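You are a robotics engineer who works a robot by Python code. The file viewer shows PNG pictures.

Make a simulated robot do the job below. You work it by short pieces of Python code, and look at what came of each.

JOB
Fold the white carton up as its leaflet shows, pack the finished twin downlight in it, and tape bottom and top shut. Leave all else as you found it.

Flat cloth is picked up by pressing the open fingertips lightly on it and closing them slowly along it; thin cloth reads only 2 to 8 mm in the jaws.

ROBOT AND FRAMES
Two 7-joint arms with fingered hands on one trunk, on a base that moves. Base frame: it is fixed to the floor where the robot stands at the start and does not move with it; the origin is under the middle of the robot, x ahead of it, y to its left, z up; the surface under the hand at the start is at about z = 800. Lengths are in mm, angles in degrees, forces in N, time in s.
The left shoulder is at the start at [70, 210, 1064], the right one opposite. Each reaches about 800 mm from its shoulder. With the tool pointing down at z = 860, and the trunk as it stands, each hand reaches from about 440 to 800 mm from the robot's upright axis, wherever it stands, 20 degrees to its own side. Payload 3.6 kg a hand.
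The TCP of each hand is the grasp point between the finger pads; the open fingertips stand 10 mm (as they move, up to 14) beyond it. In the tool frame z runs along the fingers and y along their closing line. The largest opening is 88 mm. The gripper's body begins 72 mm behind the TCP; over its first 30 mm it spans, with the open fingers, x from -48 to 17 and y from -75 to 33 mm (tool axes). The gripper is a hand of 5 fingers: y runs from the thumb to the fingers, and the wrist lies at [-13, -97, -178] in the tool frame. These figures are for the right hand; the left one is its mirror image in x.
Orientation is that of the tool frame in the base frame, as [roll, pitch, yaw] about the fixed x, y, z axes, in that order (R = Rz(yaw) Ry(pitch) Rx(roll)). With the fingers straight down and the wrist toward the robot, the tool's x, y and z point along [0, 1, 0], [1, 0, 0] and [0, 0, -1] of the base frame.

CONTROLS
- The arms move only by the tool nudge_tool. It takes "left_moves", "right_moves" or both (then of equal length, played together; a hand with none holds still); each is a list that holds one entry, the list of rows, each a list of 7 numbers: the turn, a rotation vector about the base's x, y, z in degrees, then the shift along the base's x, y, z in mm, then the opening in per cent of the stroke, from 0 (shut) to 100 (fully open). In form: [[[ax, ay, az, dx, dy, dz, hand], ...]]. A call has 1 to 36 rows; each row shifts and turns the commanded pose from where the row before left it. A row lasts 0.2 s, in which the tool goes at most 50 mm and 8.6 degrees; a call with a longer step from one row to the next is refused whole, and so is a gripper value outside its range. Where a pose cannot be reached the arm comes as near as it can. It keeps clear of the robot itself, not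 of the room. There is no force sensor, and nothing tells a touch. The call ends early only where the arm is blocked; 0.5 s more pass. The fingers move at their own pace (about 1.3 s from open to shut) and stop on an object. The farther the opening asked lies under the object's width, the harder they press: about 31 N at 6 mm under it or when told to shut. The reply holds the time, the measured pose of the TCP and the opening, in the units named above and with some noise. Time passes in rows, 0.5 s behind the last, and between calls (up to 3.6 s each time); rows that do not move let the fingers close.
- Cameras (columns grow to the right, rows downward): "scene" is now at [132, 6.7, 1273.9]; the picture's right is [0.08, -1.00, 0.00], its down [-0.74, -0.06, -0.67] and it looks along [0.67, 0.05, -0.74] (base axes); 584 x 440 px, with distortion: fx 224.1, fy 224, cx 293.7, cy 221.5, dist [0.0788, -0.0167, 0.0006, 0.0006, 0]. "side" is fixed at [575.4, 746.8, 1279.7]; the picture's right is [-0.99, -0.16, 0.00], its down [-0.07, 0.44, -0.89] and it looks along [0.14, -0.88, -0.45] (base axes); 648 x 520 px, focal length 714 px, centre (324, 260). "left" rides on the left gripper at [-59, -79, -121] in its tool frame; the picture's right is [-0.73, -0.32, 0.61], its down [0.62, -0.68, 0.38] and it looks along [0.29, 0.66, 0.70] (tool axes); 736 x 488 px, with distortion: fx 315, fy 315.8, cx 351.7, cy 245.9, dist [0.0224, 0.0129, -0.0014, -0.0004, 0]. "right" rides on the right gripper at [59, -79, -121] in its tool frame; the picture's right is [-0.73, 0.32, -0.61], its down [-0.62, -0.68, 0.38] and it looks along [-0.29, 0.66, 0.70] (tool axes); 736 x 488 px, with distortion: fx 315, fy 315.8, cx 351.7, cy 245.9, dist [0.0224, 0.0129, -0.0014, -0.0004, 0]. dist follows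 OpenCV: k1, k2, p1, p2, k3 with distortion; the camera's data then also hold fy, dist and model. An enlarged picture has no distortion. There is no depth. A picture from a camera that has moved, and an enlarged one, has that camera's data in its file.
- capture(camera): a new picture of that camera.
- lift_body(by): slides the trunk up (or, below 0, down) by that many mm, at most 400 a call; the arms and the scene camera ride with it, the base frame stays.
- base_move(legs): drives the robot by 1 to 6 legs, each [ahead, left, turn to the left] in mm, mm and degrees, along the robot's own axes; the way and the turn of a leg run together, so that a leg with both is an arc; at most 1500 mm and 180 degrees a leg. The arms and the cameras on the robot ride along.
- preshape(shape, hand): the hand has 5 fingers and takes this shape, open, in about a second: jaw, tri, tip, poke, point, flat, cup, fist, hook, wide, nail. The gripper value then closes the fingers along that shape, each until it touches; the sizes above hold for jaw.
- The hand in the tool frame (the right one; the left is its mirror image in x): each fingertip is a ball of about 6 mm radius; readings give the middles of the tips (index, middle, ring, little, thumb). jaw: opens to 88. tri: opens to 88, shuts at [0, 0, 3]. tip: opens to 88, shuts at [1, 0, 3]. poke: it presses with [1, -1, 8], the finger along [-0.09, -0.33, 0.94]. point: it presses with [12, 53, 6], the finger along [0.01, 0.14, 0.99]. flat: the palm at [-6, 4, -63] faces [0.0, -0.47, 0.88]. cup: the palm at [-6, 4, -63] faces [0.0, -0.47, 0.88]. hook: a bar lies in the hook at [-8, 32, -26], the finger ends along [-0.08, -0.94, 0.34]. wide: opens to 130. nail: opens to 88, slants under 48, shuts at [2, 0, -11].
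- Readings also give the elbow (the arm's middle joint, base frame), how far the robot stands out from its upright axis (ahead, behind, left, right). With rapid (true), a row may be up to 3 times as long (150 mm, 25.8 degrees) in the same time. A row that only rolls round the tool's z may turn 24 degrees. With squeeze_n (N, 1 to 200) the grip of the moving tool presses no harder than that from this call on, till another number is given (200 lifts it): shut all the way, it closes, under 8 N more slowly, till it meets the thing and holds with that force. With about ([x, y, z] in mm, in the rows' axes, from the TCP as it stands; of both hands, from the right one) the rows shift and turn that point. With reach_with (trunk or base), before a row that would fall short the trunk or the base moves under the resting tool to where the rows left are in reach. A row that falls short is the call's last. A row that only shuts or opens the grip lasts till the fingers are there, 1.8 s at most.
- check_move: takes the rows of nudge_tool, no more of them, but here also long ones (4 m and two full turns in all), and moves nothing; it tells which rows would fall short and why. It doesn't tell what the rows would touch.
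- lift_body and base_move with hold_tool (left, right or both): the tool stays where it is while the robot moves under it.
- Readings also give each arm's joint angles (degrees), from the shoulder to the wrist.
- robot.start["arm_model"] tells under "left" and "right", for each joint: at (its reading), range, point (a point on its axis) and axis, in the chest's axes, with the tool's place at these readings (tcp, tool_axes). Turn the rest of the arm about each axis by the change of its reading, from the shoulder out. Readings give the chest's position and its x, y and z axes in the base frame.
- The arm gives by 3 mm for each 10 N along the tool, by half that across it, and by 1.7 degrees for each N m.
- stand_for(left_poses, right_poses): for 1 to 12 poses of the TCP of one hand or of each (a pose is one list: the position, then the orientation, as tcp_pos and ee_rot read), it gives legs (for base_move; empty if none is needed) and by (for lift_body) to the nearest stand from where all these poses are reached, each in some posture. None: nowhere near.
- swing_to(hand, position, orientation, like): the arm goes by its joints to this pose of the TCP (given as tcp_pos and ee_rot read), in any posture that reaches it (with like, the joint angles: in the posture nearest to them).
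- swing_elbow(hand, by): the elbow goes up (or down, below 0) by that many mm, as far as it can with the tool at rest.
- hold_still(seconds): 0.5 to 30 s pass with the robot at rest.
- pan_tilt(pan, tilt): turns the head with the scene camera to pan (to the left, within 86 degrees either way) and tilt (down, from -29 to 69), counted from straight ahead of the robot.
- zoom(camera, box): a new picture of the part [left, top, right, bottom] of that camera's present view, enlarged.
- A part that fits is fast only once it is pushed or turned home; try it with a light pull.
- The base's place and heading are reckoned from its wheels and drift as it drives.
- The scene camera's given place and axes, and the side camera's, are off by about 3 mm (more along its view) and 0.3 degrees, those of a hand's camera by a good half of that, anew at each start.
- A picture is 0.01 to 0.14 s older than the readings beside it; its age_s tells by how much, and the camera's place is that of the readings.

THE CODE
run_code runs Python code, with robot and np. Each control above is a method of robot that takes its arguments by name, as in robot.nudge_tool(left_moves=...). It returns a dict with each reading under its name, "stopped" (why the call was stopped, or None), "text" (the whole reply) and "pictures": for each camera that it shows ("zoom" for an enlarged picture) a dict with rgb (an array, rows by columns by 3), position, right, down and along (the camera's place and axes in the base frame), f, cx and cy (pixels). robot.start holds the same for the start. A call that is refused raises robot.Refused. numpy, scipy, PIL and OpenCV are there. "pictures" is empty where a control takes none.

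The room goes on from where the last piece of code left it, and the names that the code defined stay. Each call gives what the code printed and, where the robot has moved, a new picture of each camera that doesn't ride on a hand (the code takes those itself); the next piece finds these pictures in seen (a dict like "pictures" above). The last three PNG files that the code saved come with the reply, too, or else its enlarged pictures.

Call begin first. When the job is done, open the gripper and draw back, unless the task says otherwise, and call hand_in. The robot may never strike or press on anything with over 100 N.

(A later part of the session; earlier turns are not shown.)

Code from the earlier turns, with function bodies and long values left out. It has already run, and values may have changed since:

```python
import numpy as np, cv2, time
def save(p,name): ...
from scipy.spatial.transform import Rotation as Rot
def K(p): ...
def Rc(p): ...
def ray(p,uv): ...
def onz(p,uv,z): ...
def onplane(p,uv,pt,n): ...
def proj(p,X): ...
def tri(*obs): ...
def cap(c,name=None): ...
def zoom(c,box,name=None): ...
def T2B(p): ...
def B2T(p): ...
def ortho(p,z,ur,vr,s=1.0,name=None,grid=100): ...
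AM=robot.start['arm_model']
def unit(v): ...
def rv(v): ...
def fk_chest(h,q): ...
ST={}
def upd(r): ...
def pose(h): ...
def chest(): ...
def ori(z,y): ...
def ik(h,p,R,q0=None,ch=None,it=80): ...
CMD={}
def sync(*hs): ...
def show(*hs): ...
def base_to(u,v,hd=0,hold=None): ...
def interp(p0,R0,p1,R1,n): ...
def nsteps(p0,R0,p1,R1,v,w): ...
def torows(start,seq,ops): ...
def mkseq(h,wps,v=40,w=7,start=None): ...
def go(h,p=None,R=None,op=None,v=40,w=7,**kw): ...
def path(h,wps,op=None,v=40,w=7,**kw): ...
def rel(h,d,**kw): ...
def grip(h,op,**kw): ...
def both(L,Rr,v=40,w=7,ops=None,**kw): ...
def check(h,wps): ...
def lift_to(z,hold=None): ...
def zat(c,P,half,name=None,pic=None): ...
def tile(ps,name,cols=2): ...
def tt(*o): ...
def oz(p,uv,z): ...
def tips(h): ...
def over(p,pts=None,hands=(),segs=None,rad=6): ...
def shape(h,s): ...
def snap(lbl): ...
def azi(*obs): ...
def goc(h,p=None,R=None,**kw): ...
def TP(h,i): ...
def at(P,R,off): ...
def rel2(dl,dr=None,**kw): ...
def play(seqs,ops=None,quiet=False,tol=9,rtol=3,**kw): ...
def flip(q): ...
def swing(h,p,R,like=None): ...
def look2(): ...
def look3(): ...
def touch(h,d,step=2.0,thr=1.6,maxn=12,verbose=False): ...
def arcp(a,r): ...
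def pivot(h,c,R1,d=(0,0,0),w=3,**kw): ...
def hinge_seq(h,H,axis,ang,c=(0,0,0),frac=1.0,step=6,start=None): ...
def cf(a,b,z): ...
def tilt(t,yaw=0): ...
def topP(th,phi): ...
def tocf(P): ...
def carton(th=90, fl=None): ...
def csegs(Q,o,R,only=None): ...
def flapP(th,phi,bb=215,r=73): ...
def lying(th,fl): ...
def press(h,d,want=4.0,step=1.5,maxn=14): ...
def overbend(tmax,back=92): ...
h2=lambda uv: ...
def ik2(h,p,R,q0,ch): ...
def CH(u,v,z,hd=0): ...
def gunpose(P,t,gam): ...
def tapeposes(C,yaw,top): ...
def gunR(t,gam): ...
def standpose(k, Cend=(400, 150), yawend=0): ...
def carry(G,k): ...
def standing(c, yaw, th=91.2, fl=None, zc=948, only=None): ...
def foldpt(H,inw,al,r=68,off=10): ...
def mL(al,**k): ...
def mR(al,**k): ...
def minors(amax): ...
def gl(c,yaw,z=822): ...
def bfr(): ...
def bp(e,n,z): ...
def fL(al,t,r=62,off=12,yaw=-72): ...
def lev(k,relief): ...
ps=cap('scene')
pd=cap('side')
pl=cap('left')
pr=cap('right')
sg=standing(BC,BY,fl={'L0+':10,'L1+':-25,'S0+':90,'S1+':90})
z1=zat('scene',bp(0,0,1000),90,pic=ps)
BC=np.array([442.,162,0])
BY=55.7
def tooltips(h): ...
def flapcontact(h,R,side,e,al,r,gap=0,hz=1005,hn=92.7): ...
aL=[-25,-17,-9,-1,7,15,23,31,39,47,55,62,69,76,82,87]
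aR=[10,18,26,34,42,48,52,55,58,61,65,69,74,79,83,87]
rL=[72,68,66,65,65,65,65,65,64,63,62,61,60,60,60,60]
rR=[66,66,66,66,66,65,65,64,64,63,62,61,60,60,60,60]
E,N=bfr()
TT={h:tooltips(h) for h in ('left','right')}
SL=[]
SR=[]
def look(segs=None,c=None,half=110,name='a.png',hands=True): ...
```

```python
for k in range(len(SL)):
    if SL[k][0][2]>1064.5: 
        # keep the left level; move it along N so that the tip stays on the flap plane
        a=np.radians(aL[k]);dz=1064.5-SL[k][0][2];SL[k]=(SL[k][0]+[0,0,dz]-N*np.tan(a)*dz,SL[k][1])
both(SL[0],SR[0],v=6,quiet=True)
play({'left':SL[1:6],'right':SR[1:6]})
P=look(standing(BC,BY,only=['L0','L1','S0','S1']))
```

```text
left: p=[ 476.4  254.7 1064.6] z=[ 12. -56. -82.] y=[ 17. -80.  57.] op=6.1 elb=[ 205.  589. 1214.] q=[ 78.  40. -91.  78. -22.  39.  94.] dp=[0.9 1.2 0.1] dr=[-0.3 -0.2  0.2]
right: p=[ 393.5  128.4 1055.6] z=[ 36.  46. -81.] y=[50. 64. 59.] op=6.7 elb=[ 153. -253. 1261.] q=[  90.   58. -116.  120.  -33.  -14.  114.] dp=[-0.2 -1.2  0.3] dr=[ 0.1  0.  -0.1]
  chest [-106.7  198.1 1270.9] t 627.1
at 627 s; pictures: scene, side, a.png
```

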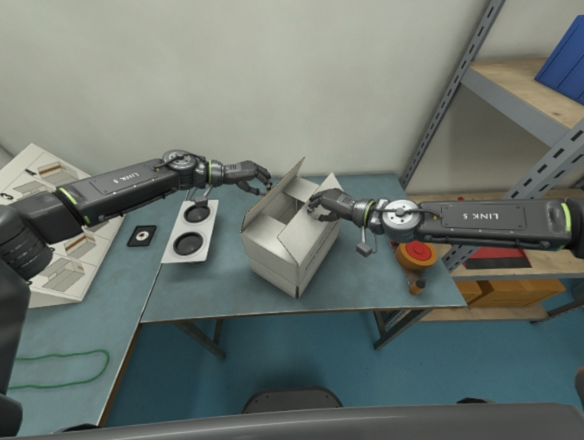

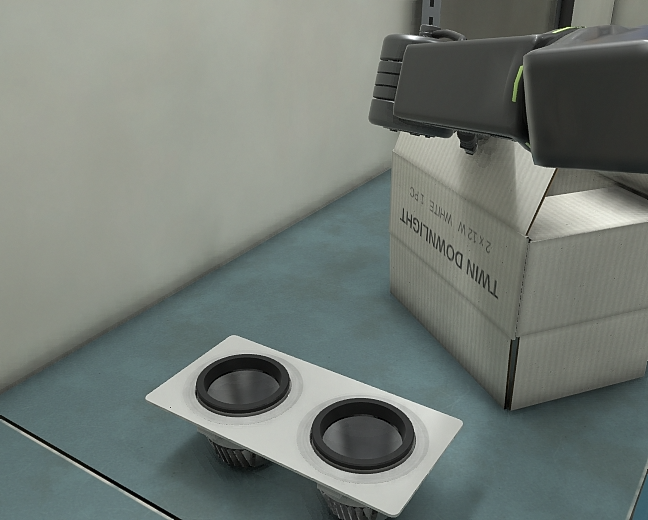

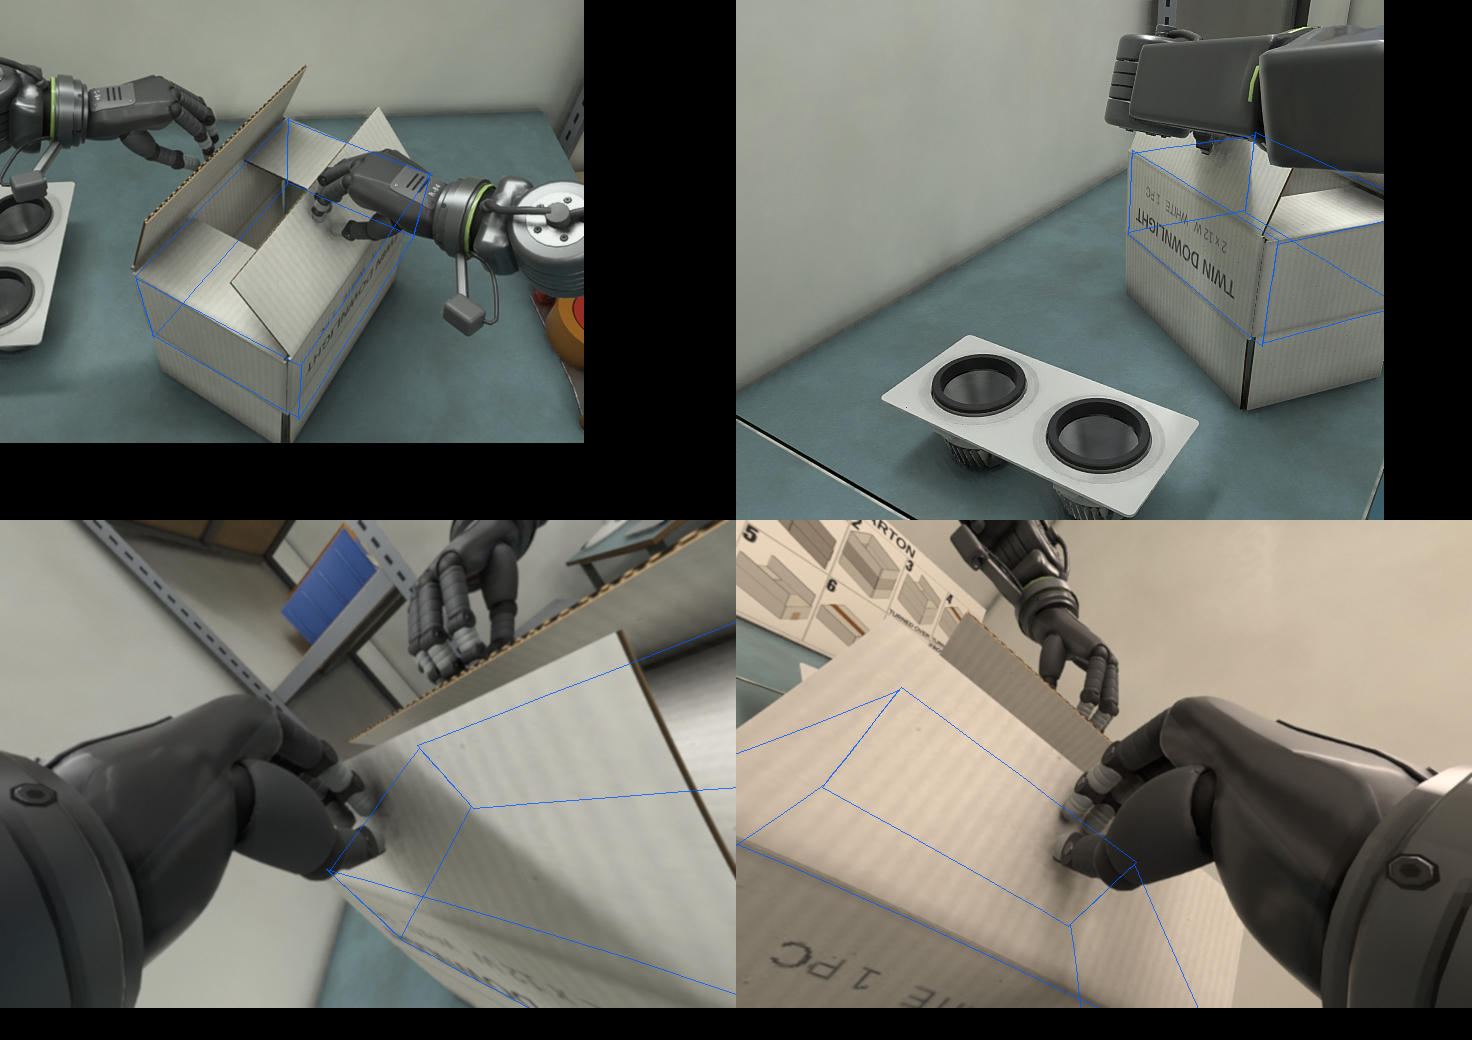

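```python
BC=BC+N*4
SL=[(p+N*4,R) for p,R in SL];SR=[(p+N*4,R) for p,R in SR]
play({'left':SL[6:12],'right':SR[6:12]})
P=look(standing(BC,BY,only=['L0','L1','S0','S1']))
```

```text
left: p=[ 451.6  217.2 1045.6] z=[ 11. -50. -86.] y=[ 18. -84.  51.] op=7.5 elb=[ 210.  574. 1227.] q=[ 79.  37. -97.  83. -27.  30.  99.] dp=[1.6 1.2 2.4] dr=[-0.2 -0.1  0.1]
right: p=[ 401.6  142.4 1038.3] z=[ 32.  41. -85.] y=[52. 68. 52.] op=6.7 elb=[ 180. -230. 1280.] q=[  94.   51. -123.  116.  -30.  -16.  115.] dp=[-0.4  0.6  1.8] dr=[-0.1 -0.3  0.2]
  chest [-106.8  198.4 1280.8] t 628.9
at 629 s; pictures: scene, side, a.png
```

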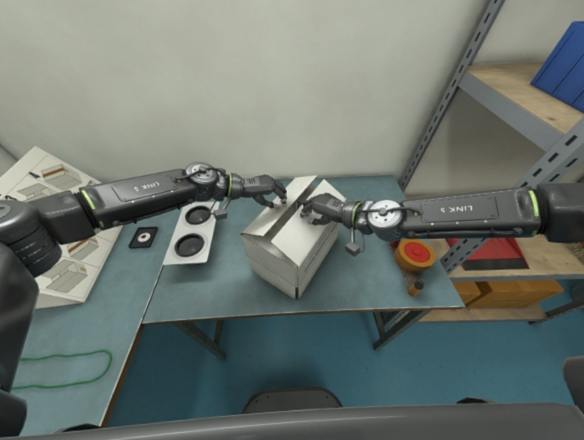

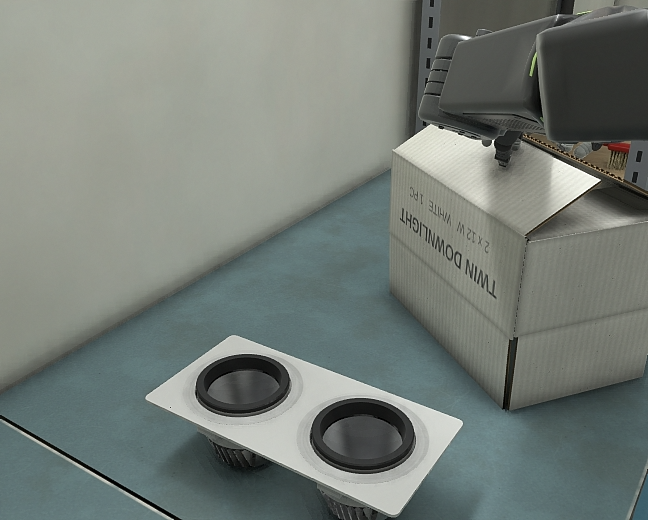

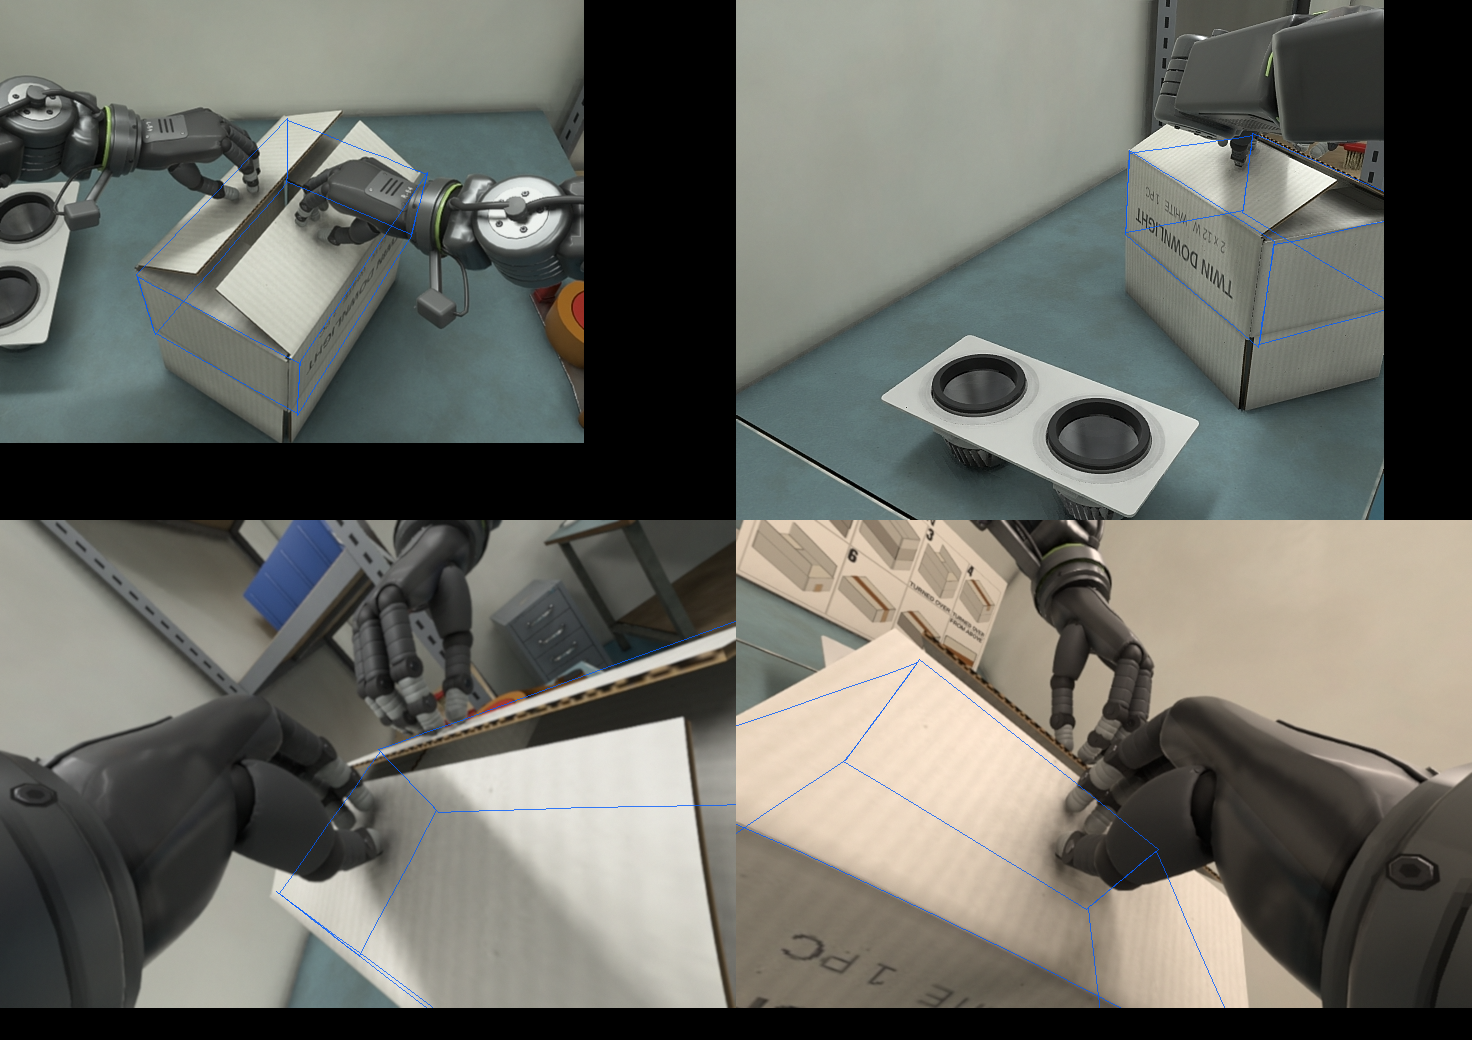

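```python
play({'left':SL[12:],'right':SR[12:]})
zl=tips('left')[:,2].min();zr=tips('right')[:,2].min();print(zl,zr)
both((CMD['left'][0]+[0,0,1012-zl],None),(CMD['right'][0]+[0,0,1012-zr],None),v=3)
print(tips('left')[:,2].min(),tips('right')[:,2].min())
P=look(standing(BC,BY,only=['L0','L1','S0','S1']))
```

```text
left: p=[ 446.6  209.2 1025.2] z=[ 10. -46. -88.] y=[ 19. -86.  47.] op=4.9 elb=[ 218.  567. 1227.] q=[  79.   35. -100.   83.  -28.   28.  100.] dp=[2.  1.2 3.5] dr=[0.  0.  0.1]
right: p=[ 404.7  147.3 1023.9] z=[ 29.  37. -88.] y=[54. 70. 47.] op=9.1 elb=[ 197. -218. 1288.] q=[  96.   47. -126.  114.  -26.  -16.  114.] dp=[-0.6  0.7  2.2] dr=[0.1 0.  0.2]
  chest [-106.5  198.7 1281.1] t 630.4
1019.7778261778235 1017.6496871361862
left: p=[ 445.3  208.4 1016.8] z=[ 10. -46. -88.] y=[ 18. -86.  47.] op=8.6 elb=[ 216.  566. 1221.] q=[  78.   35. -100.   83.  -28.   28.   99.] dp=[0.7 0.4 2.9] dr=[-0.1 -0.1  0.1]
right: p=[ 405.4  145.9 1019. ] z=[ 29.  37. -88.] y=[54. 70. 47.] op=5.1 elb=[ 191. -216. 1281.] q=[  95.   47. -125.  114.  -27.  -16.  114.] dp=[ 0.1 -0.7  3. ] dr=[0.1 0.  0.2]
  chest [-106.5  198.2 1281.1] t 631.6
1012.0053402267114 1012.0100303563173
at 632 s; pictures: scene, side, a.png
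```

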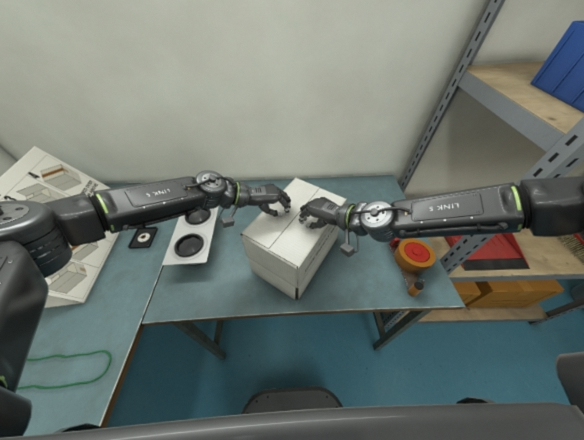

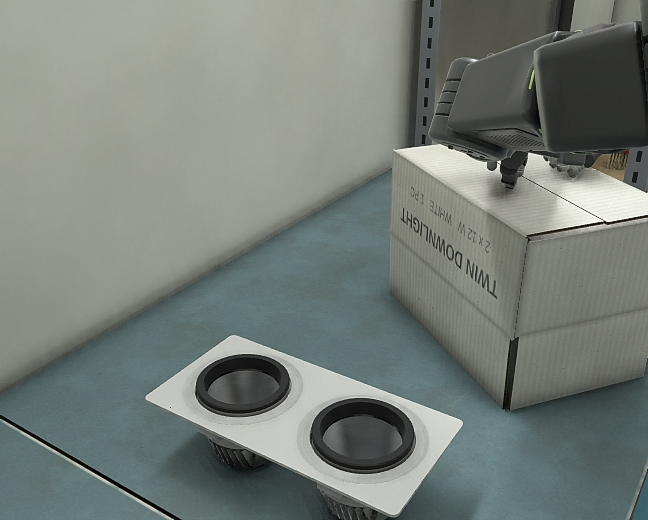

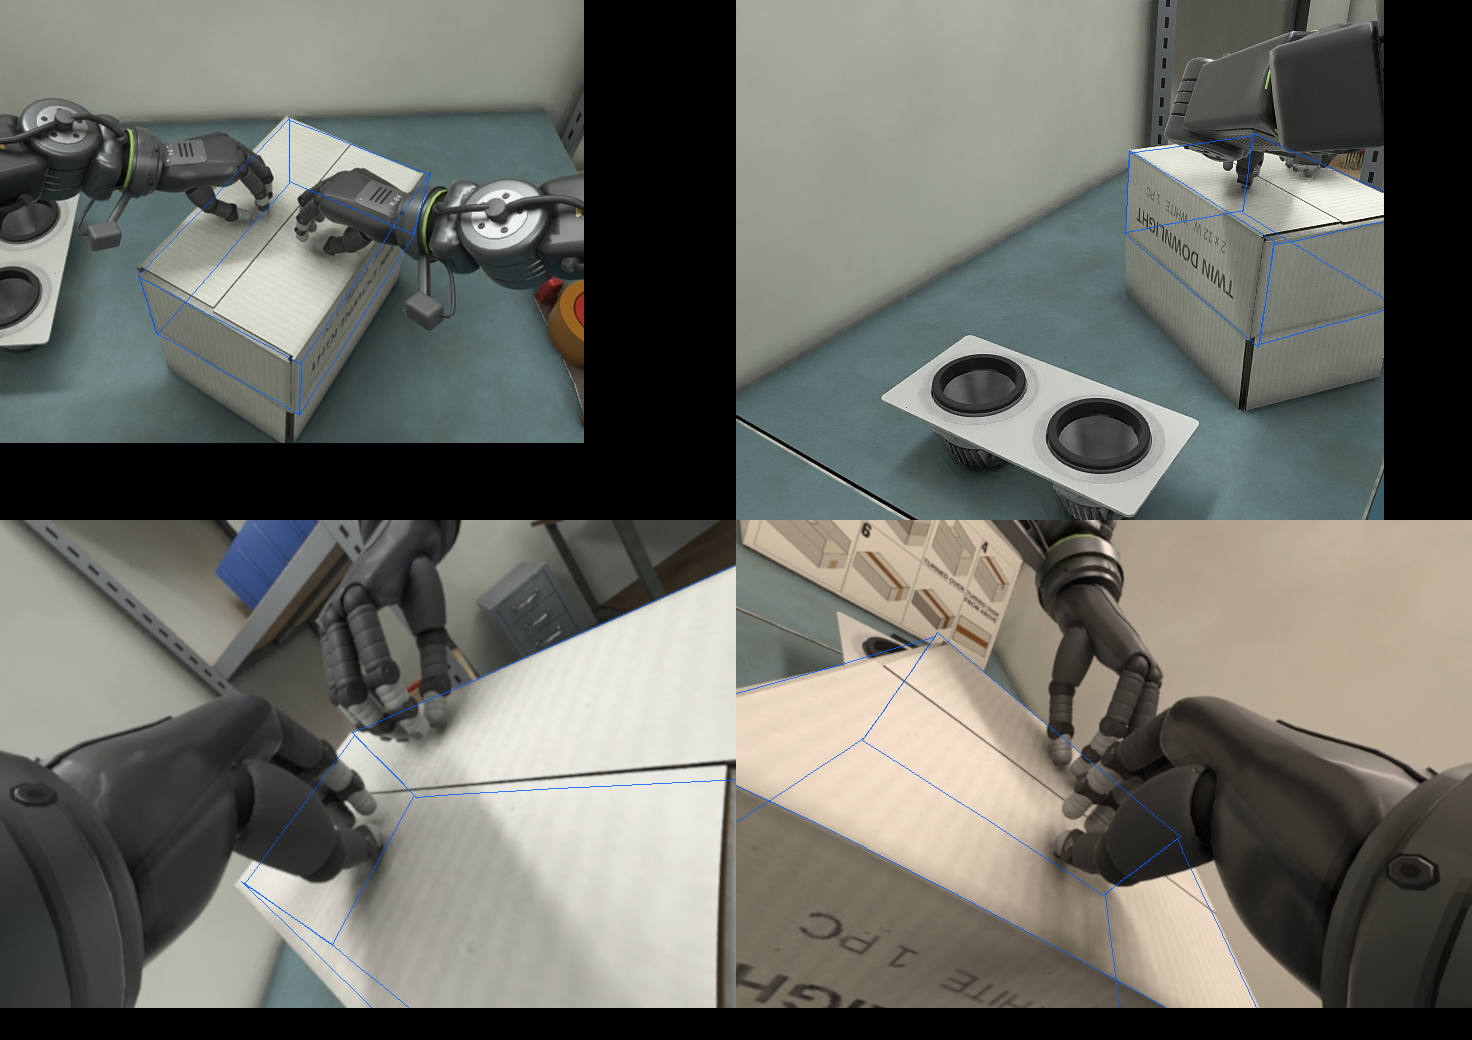

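```python
print(AM['right']['range']); print(AM['left']['range'])
print({k:ST[k] for k in ST if 'out' in k or 'stand' in k})
print(ST['text'] if 'text' in ST else ST.keys())
q,e,m,pts=ik2('right',*pose('right'),ST['right_joint angles'],chest());print(q,e,m);print(pts.round())
```

```text
[[-66.0, 170.0], [-23.0, 147.0], [-147.0, 147.0], [2.0, 144.0], [-164.0, 164.0], [-81.0, 81.0], [-172.0, 172.0]]
[[-66.0, 170.0], [-23.0, 147.0], [-147.0, 147.0], [2.0, 144.0], [-164.0, 164.0], [-81.0, 81.0], [-172.0, 172.0]]
{'stands out': [605.0, 267.0, 433.0, 496.0], "left joints allow a turn about the tool's z of": [70.0, -220.0], "right joints allow a turn about the tool's z of": [120.0, -290.0], 'right hand out of reach, approached as far as the arm can': 'row 1 (row 1: joint 4, 6 at its end (1 is at the shoulder); short by 18.0 mm and 4.0 degrees)'}
clock: 631.6
left_tcp_pos: [491.6, 7.5, 1016.8]
left_ee_rot: [151.9, -0.1, -12.1]
left_opening: 8.6
left_shape: jaw
left_fingertips: [[-4.9, 9.4, 3.8], [8.2, 9.4, 4.7], [25.0, 10.4, 0.2], [35.2, 11.7, -10.3], [-1.8, -8.3, 1.0]]
left_joint angles: [78.0, 35.0, -99.7, 82.6, -28.1, 28.0, 99.3]
left_elbow: [429.3, 427.3, 1221.4]
right_tcp_pos: [429.6, -33.1, 1019.0]
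right_ee_rot: [151.9, -0.1, 118.0]
right_opening: 5.1
right_shape: jaw
right_fingertips: [[5.5, 9.9, 4.1], [-10.0, 10.0, 3.4], [-23.6, 10.1, 0.2], [-35.4, 11.6, -10.1], [0.5, -8.1, 3.6]]
right_joint angles: [94.7, 47.2, -125.4, 113.6, -26.7, -16.0, 113.8]
right_elbow: [85.5, -275.5, 1280.8]
left joints allow a turn about the tool's z of: [70.0, -220.0]
right joints allow a turn about the tool's z of: [120.0, -290.0]
trunk travel left (down, up): [-817.0, 123.0]
robot x, y, heading: [-15.0, 223.9, -23.0]
stands out: [605.0, 267.0, 433.0, 496.0]
chest position: [-15.9, 224.4, 1281.1]
chest axes: [[0.9182, -0.3962, -0.0018], [0.3962, 0.9182, 0.0007], [0.0014, -0.0014, 1.0]]
head pan, tilt: [-2.9, 50.0]
[  82.2   51.2 -109.4  112.9    3.8  -13.4   76.6] 0.0035578933354457926 31.1471803337148
[[ -37.   56. 1281.]
 [ -36.  -12. 1281.]
 [  22.  -82. 1273.]
 [ 178. -230. 1243.]
 [ 237. -165. 1202.]
 [ 312.    4. 1130.]
 [ 342.   44. 1107.]]
at 632 s; pictures: none, as the robot has not moved
```

```python
import time
PROF=[(-156,-50,-38),(-156,0,-32),(-143,12,-20),(-70,12,-5),(0,12,10),(70,12,25),(143,12,42),(156,0,55),(156,-52,60),(175,-60,25)]
def tposes(C,by,top,prof=PROF):
    t=rv([0,0,by-90])@[-1,0,0.];C=np.array([C[0],C[1],0.])
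    return [gunpose(C+t*s+[0,0,top+z],t,g) for s,z,g in prof]
def evalstand(by,bu,bv,hd,cz,C=(445,165),top=1005,verbose=False,prof=PROF):
    ch=CH(bu,bv,cz,hd);W=tposes(C,by,top,prof);q=np.array([40,40,-40,110,0,0,0.]);mm=99;dd=999;ev=999
    qs={}
    for order in ([4,3,2,1,0],[4,5,6,7,8,9]):
        q=qs.get(4,q)
        for i in order:
            if i in qs: continue
            q,e,m,pts=ik2('right',*W[i],q,ch);qs[i]=q
            if e>3: m=-e
            mm=min(mm,m);w=(pts[5]-ch[0])@ch[1];el=pts[3]
            dd=min(dd,np.hypot(w[0],max(0,abs(w[1])-60)))
            if el[0]>250: ev=min(ev,el[1])
            if verbose: print(i,W[i][0].round(),q.round(),round(m),'wrist',pts[5].round(),'elb',el.round())
            if mm<-5 and not verbose: return mm,dd,ev
    return mm,dd,ev
t0=time.time();res=[];rng=np.random.default_rng(0)
while time.time()-t0<50:
    x=(rng.uniform(15,70),rng.uniform(-200,40),rng.uniform(50,350),rng.uniform(-15,30),rng.uniform(1200,1400))
    res.append(x+evalstand(*x))
res=np.array(res);print(len(res));sc=np.minimum(res[:,5],(res[:,6]-190)/4)
print(np.c_[res,sc][np.argsort(-sc)[:15]].round())
```

```text
284
[[  46. -193.  122.   29. 1216.   16.  309.  999.   16.]
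 [  33. -141.  268.    6. 1230.   14.  254.  999.   14.]
 [  48. -165.  160.   24. 1294.   13.  253.  999.   13.]
 [  33. -158.  252.    1. 1266.   13.  271.  999.   13.]
 [  52. -111.   64.   28. 1305.   12.  238.  999.   12.]
 [  28. -190.  238.   10. 1278.   12.  342.  999.   12.]
 [  22. -138.  311.   -0. 1297.   11.  298.  999.   11.]
 [  36. -174.  214.    2. 1321.   10.  282.  999.   10.]
 [  34. -200.  195.   12. 1219.   10.  338.  999.   10.]
 [  37. -182.  193.    4. 1285.   10.  297.  999.   10.]
 [  29. -126.  218.   21. 1288.   10.  300.  999.   10.]
 [  32. -110.  259.   -1. 1306.   13.  228.  999.   10.]
 [  34. -127.  214.   13. 1322.    9.  264.  999.    9.]
 [  24. -105.  323.   10. 1316.    9.  262.  999.    9.]
 [  33. -155.  252.   -6. 1316.    8.  263.  999.    8.]]
at 632 s; pictures: none, as the robot has not moved
```

```python
for x in [(33,-141,268,6,1230),(46,-193,122,29,1216),(40,-170,200,15,1230),(55,-170,60,35,1230),(40,-170,200,15,1150)]:
    print(x,evalstand(*x,verbose=True))
```

```text
4 [ 434.  206. 1245.] [ 24.  -3. -17. 128. -31. -57.  94.] 16 wrist [ 237.  183. 1204.] elb [ 93. 106. 961.]
3 [ 505.   96. 1248.] [ 33.   5.   1. 119.  -7. -61.  95.] 20 wrist [ 303.   80. 1231.] elb [140.  57. 989.]
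2 [ 577.  -14. 1235.] [ 42.  14.  12.  98.  11. -60.  95.] 21 wrist [ 375.  -30. 1244.] elb [ 177.    8. 1032.]
1 [ 608.  -62. 1202.] [ 47.  17.  17.  84.  18. -60.  96.] 21 wrist [ 408.  -80. 1230.] elb [ 188.   -7. 1051.]
0 [ 619.  -79. 1138.] [ 44.  17.  19.  77.  22. -55.  94.] 26 wrist [ 420. -100. 1176.] elb [ 178.   -9. 1039.]
5 [ 364.  313. 1227.] [ 17.  -6. -38. 127. -60. -53.  99.] 17 wrist [ 174.  279. 1165.] elb [ 50. 128. 946.]
6 [ 293.  422. 1189.] [ 14.  -9. -58. 116. -87. -53. 106.] 14 wrist [ 115.  370. 1108.] elb [ 26. 145. 943.]
7 [ 267.  462. 1138.] [  14.   -6.  -65.  106. -100.  -54.  112.] 17 wrist [ 100.  394. 1046.] elb [ 28. 131. 940.]
8 [ 262.  471. 1069.] [  15.   -2.  -69.   96. -108.  -59.  123.] 21 wrist [ 98. 396. 975.] elb [ 31. 113. 937.]
9 [ 307.  401. 1155.] [ 10.  -9. -56. 115. -86. -58. 120.] 14 wrist [ 117.  367. 1093.] elb [  8. 144. 938.]
(33, -141, 268, 6, 1230) (np.float64(14.087379524616182), np.float64(254.96562265373902), 999)
4 [ 425.  202. 1245.] [ 26.  -0.  -3. 128. -26. -56.  88.] 16 wrist [ 238.  136. 1204.] elb [109.  53. 955.]
3 [ 519.  112. 1248.] [ 35.   9.  14. 116.  -4. -61.  89.] 20 wrist [ 326.   51. 1231.] elb [168.  18. 987.]
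2 [ 614.   20. 1235.] [ 45.  19.  24.  93.  12. -60.  89.] 21 wrist [ 420.  -40. 1244.] elb [ 217.  -21. 1034.]
1 [ 655.  -19. 1202.] [ 50.  23.  28.  79.  17. -61.  89.] 20 wrist [ 464.  -83. 1230.] elb [ 232.  -35. 1058.]
0 [ 669.  -33. 1138.] [ 47.  23.  31.  72.  21. -56.  88.] 25 wrist [ 481.  -99. 1176.] elb [ 225.  -41. 1046.]
5 [ 333.  291. 1227.] [ 19.  -3. -25. 128. -54. -52.  94.] 16 wrist [ 156.  215. 1165.] elb [ 62.  58. 936.]
6 [ 240.  382. 1189.] [ 16.  -5. -45. 119. -82. -51. 102.] 18 wrist [  78.  291. 1108.] elb [ 36.  62. 930.]
7 [ 205.  415. 1138.] [ 15.  -1. -53. 110. -96. -51. 109.] 22 wrist [  57.  310. 1046.] elb [ 39.  44. 925.]
8 [ 197.  422. 1069.] [  15.    3.  -57.  100. -106.  -56.  121.] 25 wrist [ 55. 312. 975.] elb [ 44.  24. 923.]
9 [ 258.  364. 1155.] [ 12.  -6. -43. 118. -82. -57. 116.] 17 wrist [  80.  288. 1093.] elb [ 16.  57. 925.]
(46, -193, 122, 29, 1216) (np.float64(15.555619836245114), np.float64(309.2973428741829), 999)
4 [ 429.  204. 1245.] [ 25.  -2. -12. 126. -28. -55.  93.] 18 wrist [ 236.  158. 1204.] elb [ 94.  69. 964.]
3 [ 513.  104. 1248.] [ 34.   7.   4. 115.  -6. -59.  95.] 22 wrist [ 315.   64. 1231.] elb [147.  26. 994.]
2 [ 598.    3. 1235.] [ 44.  16.  14.  93.  12. -58.  94.] 23 wrist [ 399.  -37. 1244.] elb [ 190.  -18. 1040.]
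1 [ 634.  -40. 1202.] [ 49.  19.  18.  79.  19. -58.  94.] 23 wrist [ 438.  -83. 1230.] elb [ 204.  -32. 1062.]
0 [ 647.  -56. 1138.] [ 46.  20.  21.  72.  23. -53.  92.] 28 wrist [ 453. -101. 1176.] elb [ 196.  -36. 1052.]
5 [ 347.  302. 1227.] [ 17.  -5. -34. 127. -57. -51.  98.] 17 wrist [ 163.  245. 1165.] elb [ 49.  85. 947.]
6 [ 263.  402. 1189.] [ 15.  -7. -53. 116. -85. -51. 106.] 16 wrist [  93.  328. 1108.] elb [ 24.  96. 943.]
7 [ 233.  438. 1138.] [ 15.  -4. -61. 107. -99. -52. 112.] 19 wrist [  75.  350. 1046.] elb [ 27.  81. 940.]
8 [ 226.  447. 1069.] [  15.   -0.  -66.   97. -108.  -58.  124.] 23 wrist [ 73. 352. 975.] elb [ 31.  65. 937.]
9 [ 279.  383. 1155.] [ 11.  -7. -51. 115. -84. -57. 120.] 16 wrist [  95.  326. 1093.] elb [  6.  94. 938.]
(40, -170, 200, 15, 1230) (np.float64(15.574207939915567), np.float64(274.9195398510074), 999)
4 [ 419.  199. 1245.] [ 22.   1.  -2. 132. -21. -55.  87.] 12 wrist [ 245.  104. 1204.] elb [123.   6. 957.]
3 [ 526.  124. 1248.] [ 31.  11.  14. 118.   1. -60.  89.] 21 wrist [ 345.   33. 1231.] elb [191. -22. 989.]
2 [ 635.   48. 1235.] [ 42.  21.  23.  95.  17. -60.  89.] 21 wrist [ 453.  -42. 1244.] elb [ 245.  -53. 1037.]
1 [ 681.   16. 1202.] [ 47.  24.  27.  80.  22. -60.  89.] 21 wrist [ 502.  -77. 1230.] elb [ 264.  -63. 1061.]
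0 [ 697.    4. 1138.] [ 44.  24.  29.  72.  26. -55.  87.] 26 wrist [ 522.  -90. 1176.] elb [ 257.  -69. 1052.]
5 [ 315.  272. 1227.] [ 13.  -3. -25. 133. -52. -49.  93.] 11 wrist [ 151.  169. 1165.] elb [ 69.   3. 938.]
6 [ 208.  347. 1189.] [ 10.  -3. -47. 124. -84. -49. 103.] 20 wrist [  62.  232. 1108.] elb [ 43.  -2. 933.]
7 [ 169.  374. 1138.] [  9.   1. -54. 115. -99. -49. 111.] 24 wrist [  40.  248. 1046.] elb [ 51. -21. 930.]
8 [ 160.  380. 1069.] [  10.    5.  -59.  104. -110.  -55.  123.] 26 wrist [ 37. 249. 975.] elb [ 63. -39. 929.]
9 [ 229.  332. 1155.] [  6.  -4. -45. 123. -83. -54. 117.] 19 wrist [  65.  229. 1092.] elb [ 27. -11. 929.]
(55, -170, 60, 35, 1230) (np.float64(10.733399807364691), np.float64(278.1674307137719), np.float64(-68.70748568186349))
4 [ 429.  204. 1245.] [ 39.  -5. -11. 126. -24. -67.  85.] 14 wrist [ 236.  158. 1204.] elb [148. 100. 931.]
3 [ 513.  104. 1248.] [ 48.   2.   7. 113.  -6. -69.  86.] 12 wrist [ 315.   64. 1231.] elb [191.  64. 966.]
2 [ 598.    3. 1235.] [ 58.  11.  19.  91.   7. -68.  86.] 13 wrist [ 399.  -37. 1244.] elb [ 226.   19. 1014.]
1 [ 634.  -40. 1202.] [ 62.  14.  24.  77.  10. -67.  88.] 14 wrist [ 438.  -83. 1230.] elb [ 236.    1. 1036.]
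0 [ 647.  -56. 1138.] [ 58.  15.  28.  72.  14. -64.  87.] 17 wrist [ 453. -101. 1176.] elb [ 227.   -6. 1017.]
5 [ 347.  302. 1227.] [ 31.  -9. -32. 128. -47. -62.  86.] 14 wrist [ 163.  245. 1165.] elb [104. 121. 906.]
6 [ 263.  402. 1189.] [ 26. -12. -53. 120. -71. -58.  90.] 11 wrist [  93.  328. 1108.] elb [ 67. 133. 891.]
7 [ 233.  438. 1138.] [ 24.  -7. -61. 114. -82. -55.  94.] 16 wrist [  75.  350. 1046.] elb [ 63. 109. 880.]
8 [ 226.  447. 1069.] [ 21.  -2. -66. 108. -94. -56. 106.] 21 wrist [ 73. 352. 975.] elb [ 58.  79. 869.]
9 [ 279.  383. 1155.] [ 20. -13. -50. 120. -73. -62. 103.] 10 wrist [  95.  326. 1093.] elb [ 38. 133. 880.]
(40, -170, 200, 15, 1150) (np.float64(9.891207830925481), np.float64(274.9435148387709), 999)
at 632 s; pictures: none, as the robot has not moved
```

```python
def bfk(h,Q):
    m=AM[h];n=len(Q);R=np.tile(np.eye(3),(n,1,1));t=np.zeros((n,3));P=[];A=[]
    for i in range(7):
        p=R@np.array(m['point'][i])+t;a=R@unit(m['axis'][i]);P.append(p);A.append(a)
        Ri=Rot.from_rotvec(a*np.radians(Q[:,i]-m['at'][i])[:,None]).as_matrix()
        R=Ri@R;t=np.einsum('nij,nj->ni',Ri,t-p)+p
    return R@np.array(m['tcp'])+t,R@np.array(m['tool_axes']).T,np.stack(P,1),np.stack(A,1)
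RG=np.array(AM['right']['range'])
def bik(h,pc,Rc_,Q,it=25):
    Q=Q.copy();fr=[0,1,3,4,5,6]
    for k in range(it):
        t,R,P,A=bfk(h,Q);e=np.c_[pc-t,200*Rot.from_matrix(Rc_@R.transpose(0,2,1)).as_rotvec()]
        J=np.concatenate([np.cross(A,t[:,None]-P),200*A],2).transpose(0,2,1)[:,:,fr]
        dq=np.degrees(np.linalg.solve(J.transpose(0,2,1)@J+100*np.eye(6),(J.transpose(0,2,1)@e[:,:,None]))[:,:,0])
        dq*=np.minimum(1,30/np.maximum(np.abs(dq).max(1),1e-9))[:,None];Q[:,fr]+=dq;Q[:,3]=np.clip(Q[:,3],5,170)
    # wrist flip to the better branch
    Q=(Q+180)%360-180;Q2=Q.copy();Q2[:,4]+=180;Q2[:,6]+=180;Q2[:,5]*=-1;Q2=(Q2+180)%360-180
    return Q,Q2,np.linalg.norm(e,axis=1),P
Q3=np.array([-120,-100,-80,-60,-40,-20,0,20.])
def reach(h,poses,chs):
    # poses: list of (p,R); chs: list of chest (same length). returns best margin, q, points
    n=len(poses);m=len(Q3)
    pc=np.array([c[1].T@(p-c[0]) for (p,R),c in zip(poses,chs)]);Rr=np.array([c[1].T@R for (p,R),c in zip(poses,chs)])
    Q=np.zeros((n,m,7));Q[:,:,2]=Q3;Q[:,:,0]=30;Q[:,:,1]=40;Q[:,:,3]=100;Q[:,:,5]=-30;Q[:,:,6]=90;Q[:,:,4]=-30
    Qa,Qb,e,P=bik(h,np.repeat(pc,m,0),np.repeat(Rr,m,0),Q.reshape(-1,7))
    def mg(Q): 
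        x=np.minimum(Q-RG[:,0],RG[:,1]-Q);x[:,1]=np.minimum(x[:,1],Q[:,1]+0);x[:,3]=np.minimum(x[:,3],Q[:,3]-20);return x.min(1)
    ma,mb=mg(Qa),mg(Qb);Q=np.where((ma>=mb)[:,None],Qa,Qb);M=np.where(e<3,np.maximum(ma,mb),-50).reshape(n,m);i=M.argmax(1);ar=np.arange(n)
    return M[ar,i],Q.reshape(n,m,7)[ar,i],P.reshape(n,m,7,3)[ar,i]
t0=time.time();X=np.c_[rng.uniform(10,100,900),rng.uniform(-260,40,900),rng.uniform(0,480,900),np.zeros(900),rng.uniform(1250,1400,900)]
idx=[0,2,4,6,8,9];PP=[];CC=[]
for x in X:
    W=tposes((445,165),x[0],1005);PP+=[W[i] for i in idx];CC+=[CH(x[1],x[2],x[4],x[3])]*len(idx)
M,Q,P=reach('right',PP,CC);M=M.reshape(len(X),-1);print(time.time()-t0)
for nm,cols in (('all',slice(0,6)),('ph1',slice(0,3)),('ph2',slice(2,6))):
    sc=M[:,cols].min(1);print(nm);print(np.c_[X,M][np.argsort(-sc)[:7]].round())
```

```text
11.854935884475708
all
[[  45. -100.  311.    0. 1373.   20.   37.   17.   18.   14.   17.]
 [  39. -113.  357.    0. 1321.   26.   45.   14.   16.   16.   18.]
 [  35. -112.  381.    0. 1319.   31.   49.   13.   17.   13.   18.]
 [  35.  -61.  457.    0. 1375.   20.   49.   11.   14.   16.   17.]
 [  33.  -96.  421.    0. 1318.   31.   46.   11.   13.   18.   15.]
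 [  41.  -94.  316.    0. 1334.   40.   43.   12.   15.   12.   11.]
 [  29. -158.  388.    0. 1288.   25.   45.   22.   12.   10.   12.]]
ph1
[[  32. -152.  307.    0. 1366.   27.   35.   25.    6.   -3.    1.]
 [  18. -128.  457.    0. 1372.   32.   40.   25.   12.    3.    6.]
 [  17. -114.  441.    0. 1390.   40.   31.   24.   10.   -1.    6.]
 [  16. -165.  475.    0. 1275.   29.   41.   23.    9.    8.    2.]
 [  27. -153.  316.    0. 1399.   30.   27.   22.    2.  -12.   -3.]
 [  29. -158.  388.    0. 1288.   25.   45.   22.   12.   10.   12.]
 [  17. -173.  444.    0. 1253.   33.   37.   21.   10.    5.    3.]]
ph2
[[  87. -252.  195.    0. 1335.  -50.  -50.   34.   25.   27.   28.]
 [  90. -222.  107.    0. 1370.  -50.  -50.   24.   30.   26.   33.]
 [  67. -219.  260.    0. 1370.  -50.  -50.   44.   24.   26.   27.]
 [  85. -137.  115.    0. 1393.  -50.  -50.   33.   24.   25.   27.]
 [  90. -240.  128.    0. 1313.  -50.  -50.   27.   23.   33.   26.]
 [  93. -217.  149.    0. 1352.  -50.  -50.   31.   25.   23.   28.]
 [  95. -239.  142.    0. 1342.  -50.  -50.   27.   28.   23.   31.]]
at 632 s; pictures: none, as the robot has not moved
```

```python
def rep(h,W,ch):
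    M,Q,P=reach(h,W,[ch]*len(W))
    for w,m,q,p in zip(W,M,Q,P):
        p=p@ch[1].T+ch[0];print(w[0].round(),round(m),q.round(),'wr',p[5].round(),'el',p[3].round())
def bq(C,by,e,n,z):
    Rz=rv([0,0,by]);return np.array([C[0],C[1],z])+Rz@np.array([n,-e,0.])
for C,by,ch in [((445,120),42,CH(-105,285,1345)),((430,120),42,CH(-100,280,1320))]:
    rep('right',tposes(C,by,1005),ch)
    rep('left',[(bq(C,by,e,n,1014),tilt(t,y)) for e,n,t,y in [(40,0,0,-90),(40,0,0,-70),(0,0,0,-90),(0,0,0,-70),(0,65,30,-90),(0,65,30,-70),(0,65,30,-50),(-40,65,30,-80)]],ch)
```

```text
[ 655.  -93. 1138.] 27 [  83.   43. -120.   47. -111.  -13.  -26.] wr [ 462. -146. 1176.] el [ 200. -117. 1303.]
[ 641.  -79. 1202.] 44 [ 60.  51. -60.  64.  64. -12. 118.] wr [ 447. -128. 1230.] el [ 155. -147. 1252.]
[ 603.  -37. 1235.] 41 [ 36.  41. -20.  85.  34. -27. 113.] wr [ 406.  -83. 1244.] el [ 125. -120. 1170.]
[ 515.   62. 1248.] 31 [ 21.  40. -20. 113.  -5. -35. 136.] wr [ 318.   14. 1231.] el [  76. -115. 1130.]
[ 428.  159. 1245.] 15 [  6.  22. -20. 129. -28. -36. 120.] wr [ 236.  105. 1204.] el [  21.  -33. 1062.]
[ 342.  254. 1227.] 11 [ -1.  19. -40. 133. -68. -38. 130.] wr [ 160.  190. 1165.] el [ -20.  -10. 1049.]
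[ 255.  350. 1189.] 15 [ 17.  23. -80. 124. -93. -66. 134.] wr [  87.  271. 1108.] el [  53.  -17. 1065.]
[ 223.  386. 1138.] 19 [  10.   19.  -80.  112. -112.  -61.  137.] wr [  69.  292. 1046.] el [  18.    3. 1051.]
[ 216.  394. 1069.] 16 [   7.   16.  -80.   96. -123.  -65.  147.] wr [ 67. 294. 975.] el [   6.   16. 1046.]
[ 272.  332. 1155.] 16 [ -5.  16. -60. 122. -98. -50. 148.] wr [  90.  268. 1093.] el [ -46.   14. 1043.]
[ 472.   90. 1014.] -50 [  83.  -15. -120.   35.  148.  -43.  -64.] wr [ 464.  200. 1199.] el [ 211.  332. 1264.]
[ 472.   90. 1014.] -20 [  75.  -20. -100.   22.  111.  -43.  -38.] wr [ 450.  186. 1192.] el [ 229.  361. 1268.]
[ 445.  120. 1014.] -12 [  76.  -12. -100.   35.  120.  -50.  -58.] wr [ 458.  217. 1192.] el [ 247.  405. 1270.]
[ 445.  120. 1014.] -4 [  76.   -4. -100.   53.   94.  -39.  -16.] wr [ 424.  215. 1192.] el [ 257.  442. 1270.]
[ 493.  163. 1014.] -50 [  73.   -6. -120.   21.    9.   56.   73.] wr [ 496.  335. 1122.] el [ 229.  400. 1225.]
[ 493.  163. 1014.] 9 [ 60.   9. -80.  54. 126. -25. -70.] wr [ 446.  330. 1120.] el [ 232.  514. 1198.]
[ 493.  163. 1014.] 12 [  68.   12. -100.   71.   -1.  -12.   80.] wr [ 392.  304. 1120.] el [ 245.  533. 1228.]
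[ 467.  193. 1014.] 14 [  70.   14. -100.   58.  -16.   30.   84.] wr [ 449.  366. 1120.] el [ 247.  542. 1236.]
[ 640.  -93. 1138.] 41 [  79.   53. -100.   61.  -98.   -2.  -53.] wr [ 447. -145. 1176.] el [ 172. -157. 1274.]
[ 626.  -79. 1202.] 51 [ 50.  51. -40.  74.  55. -23. 118.] wr [ 432. -128. 1230.] el [ 142. -156. 1202.]
[ 588.  -37. 1235.] 45 [ 35.  45. -20.  92.  31. -31. 120.] wr [ 391.  -83. 1244.] el [ 119. -141. 1153.]
[ 500.   62. 1248.] 25 [ 22.  43. -20. 119.  -3. -41. 137.] wr [ 303.   14. 1231.] el [  78. -133. 1116.]
[ 413.  159. 1245.] 9 [  6.  22. -20. 135. -24. -42. 115.] wr [ 221.  105. 1204.] el [  27.  -35. 1037.]
[ 327.  254. 1227.] 5 [ -3.  16. -40. 139. -63. -38. 119.] wr [ 145.  190. 1165.] el [ -27.    3. 1019.]
[ 240.  350. 1189.] 15 [ 15.  20. -80. 129. -92. -65. 127.] wr [  72.  271. 1108.] el [  47.  -11. 1034.]
[ 208.  386. 1138.] 18 [   7.   18.  -80.  117. -112.  -59.  131.] wr [  54.  292. 1046.] el [   9.    4. 1022.]
[ 201.  394. 1069.] 17 [   5.   17.  -80.  102. -123.  -63.  142.] wr [ 52. 294. 975.] el [  -3.   10. 1019.]
[ 257.  332. 1155.] 14 [ -9.  14. -60. 127. -98. -48. 142.] wr [  75.  268. 1093.] el [ -64.   22. 1017.]
[ 457.   90. 1014.] -22 [  77.  -22. -100.   17.  125.  -57.  -64.] wr [ 469.  187. 1192.] el [ 232.  347. 1255.]
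[ 457.   90. 1014.] -10 [  79.  -10. -100.   46.   99.  -41.  -19.] wr [ 435.  186. 1192.] el [ 258.  409. 1260.]
[ 430.  120. 1014.] -4 [  80.   -4. -100.   52.  114.  -47.  -46.] wr [ 443.  217. 1192.] el [ 265.  439. 1261.]
[ 430.  120. 1014.] 0 [  80.    0. -100.   65.   88.  -40.   -6.] wr [ 409.  215. 1192.] el [ 269.  463. 1261.]
[ 478.  163. 1014.] 4 [  72.    4. -100.   40.  -16.   48.   83.] wr [ 491.  336. 1120.] el [ 260.  483. 1223.]
[ 478.  163. 1014.] 15 [ 61.  15. -80.  67. 111. -22. -53.] wr [ 431.  330. 1120.] el [ 235.  540. 1177.]
[ 478.  163. 1014.] 17 [  71.   17. -100.   81.    3.  -18.   76.] wr [ 377.  304. 1120.] el [ 251.  550. 1216.]
[ 452.  193. 1014.] 20 [ 61.  20. -80.  70. 126. -32. -70.] wr [ 434.  366. 1120.] el [ 231.  567. 1180.]
at 632 s; pictures: none, as the robot has not moved
```

```python
PROF=[(-156,-50,-30),(-143,12,-18),(-70,12,-5),(0,12,8),(143,12,20),(198,12,22),(156,-52,46)]
def segd(A,B,X):
    # distance from points X (n,k,3) to segments A,B (n,3)
    d=B-A;t=np.clip(np.einsum('nkj,nj->nk',X-A[:,None],d)/(d*d).sum(1)[:,None],0,1);return np.linalg.norm(X-A[:,None]-t[:,:,None]*d[:,None],axis=2).min(1)
t0=time.time();n=1300;C0=(445,165)
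X=np.c_[rng.uniform(20,85,n),rng.uniform(-200,40,n),rng.uniform(100,450,n),np.zeros(n),rng.uniform(1180,1400,n)]
PP=[];CC=[];PL=[];CL=[];GP=[]
LP=[(10,0,0,-45),(10,0,0,-25),(30,68,35,-45),(30,68,35,-25)]
for x in X:
    W=tposes(C0,x[0],1005,PROF);ch=CH(x[1],x[2],x[4],x[3]);PP+=W;CC+=[ch]*len(W)
    PL+=[(bq(C0,x[0],e,n_,1014),tilt(t,x[0]-90+y)) for e,n_,t,y in LP];CL+=[ch]*len(LP)
    GP.append([p+R@np.array(o,float) for p,R in W[3:] for o in ((75,0,10),(0,0,20),(-110,30,20))])
M,Q,P=reach('right',PP,CC);M=M.reshape(n,-1)
ML,QL,PLp=reach('left',PL,CL);ML=ML.reshape(n,-1);PLp=PLp.reshape(n,len(LP),7,3)+X[:,None,None,[1,2,4]]
GP=np.array(GP);D=np.stack([segd(PLp[:,k,3],PLp[:,k,5],GP) for k in (2,3)],1)
s1=np.minimum(M[:,:3].min(1),ML[:,:2].max(1)+8);s2=np.minimum(M[:,2:].min(1),np.minimum(ML[:,2:]+8,(D-90)/3).max(1))
print(time.time()-t0)
for nm,sc in (('all',np.minimum(s1,s2)),('ph1',s1),('ph2',s2)):
    print(nm);print(np.c_[X[:,[0,1,2,4]],M,ML,D][np.argsort(-sc)[:7]].round().astype(int))
```

```text
43.191951274871826
all
[[  63  -66  164 1358   28   27   28   18   10   11   15   27   28   35   40  178  133]
 [  54 -127  259 1363   10   43   27   24   12   12   21   -1    4  -50   14   39  120]
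 [  56  -98  274 1397   14   46   29   22   10   11   21    0    4   -9   15   83  131]
 [  65  -34  168 1386   32   31   30   15   10   13   18   28   29   38   42  184  133]
 [  55  -69  262 1395   35   43   29   17    9   11   21    7    9   12   21  154  132]
 [  57  -86  261 1394   22   47   28   20    9   10   22    5    8   10   20  147  132]
 [  49 -111  279 1349   35   42   29   18   10   11   18   -3    3  -50   12   39  116]]
ph1
[[  70  -67  195 1213   30   40   32    9  -14  -15    1   26   25   44   36  187  133]
 [  65  -34  168 1386   32   31   30   15   10   13   18   28   29   38   42  184  133]
 [  63  -73  216 1202   38   42   29    7  -11  -11    3   21   21   37   40  187  133]
 [  68  -71  213 1284   30   42   33   10  -10  -11   12   21   21   37   39  187  133]
 [  71  -47  169 1195   31   39   29    6  -14  -14    0   32   29   41   28  187  133]
 [  59  -88  167 1194   34   36   28   14  -17  -11    5   26   28   38   44  179  133]
 [  70  -37  153 1303   30   35   28    9   -3   -1   21   34   33   49   37  187  133]]
ph2
[[  70 -147  169 1397  -50   -5   32   37   18   15   24   13   16   15   27  147  132]
 [  72 -122  139 1392  -50   16   31   34   17   15   21   23   24   30   36  175  133]
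 [  74 -174  107 1334  -50  -50   21   27   19   14   20   22   25   25   37  153  132]
 [  77 -198  150 1393  -50  -50   19   31   24   18   27    5   10  -50   23  131  132]
 [  58 -109  239 1398    2   40   27   26   14   15   21    5    9   -6   19   72  130]
 [  68 -107  128 1371  -50   23   27   27   17   13   15   27   29   33   40  170  132]
 [  62 -144  168 1372  -50   24   27   27   20   14   14   14   18   -9   26   55  125]]
at 632 s; pictures: none, as the robot has not moved
```

```python
upd(robot.hold_still(seconds=20))
play({'left':SL[::-1][:9],'right':SR[::-1][:9]},quiet=True)
both((CMD['left'][0]+N*60+[0,0,40],None),(CMD['right'][0]-N*60+[0,0,50],None),v=15)
P=look(standing(BC,BY,fl={'L0+':50,'L1+':50},only=['L0','L1','S0','S1','L0+','L1+']))
```

```text
left: p=[ 503.   289.8 1103.3] z=[ 12. -54. -83.] y=[ 17. -81.  55.] op=5.9 elb=[ 208.  587. 1242.] q=[ 82.  39. -91.  69. -22.  48.  96.] dp=[ 2.3 -0.6 -1.2] dr=[-0.3 -0.1 -0. ]
right: p=[ 365.    88.9 1096.2] z=[ 35.  45. -82.] y=[51. 65. 57.] op=6.4 elb=[ 104. -284. 1301.] q=[ 104.   68. -126.  128.  -26.   -9.  109.] dp=[-0.   1.3 -2.6] dr=[ 0.1  0.  -0. ]
  chest [-104.2  198.5 1281.6] t 655.9
at 656 s; pictures: scene, side, a.png
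```

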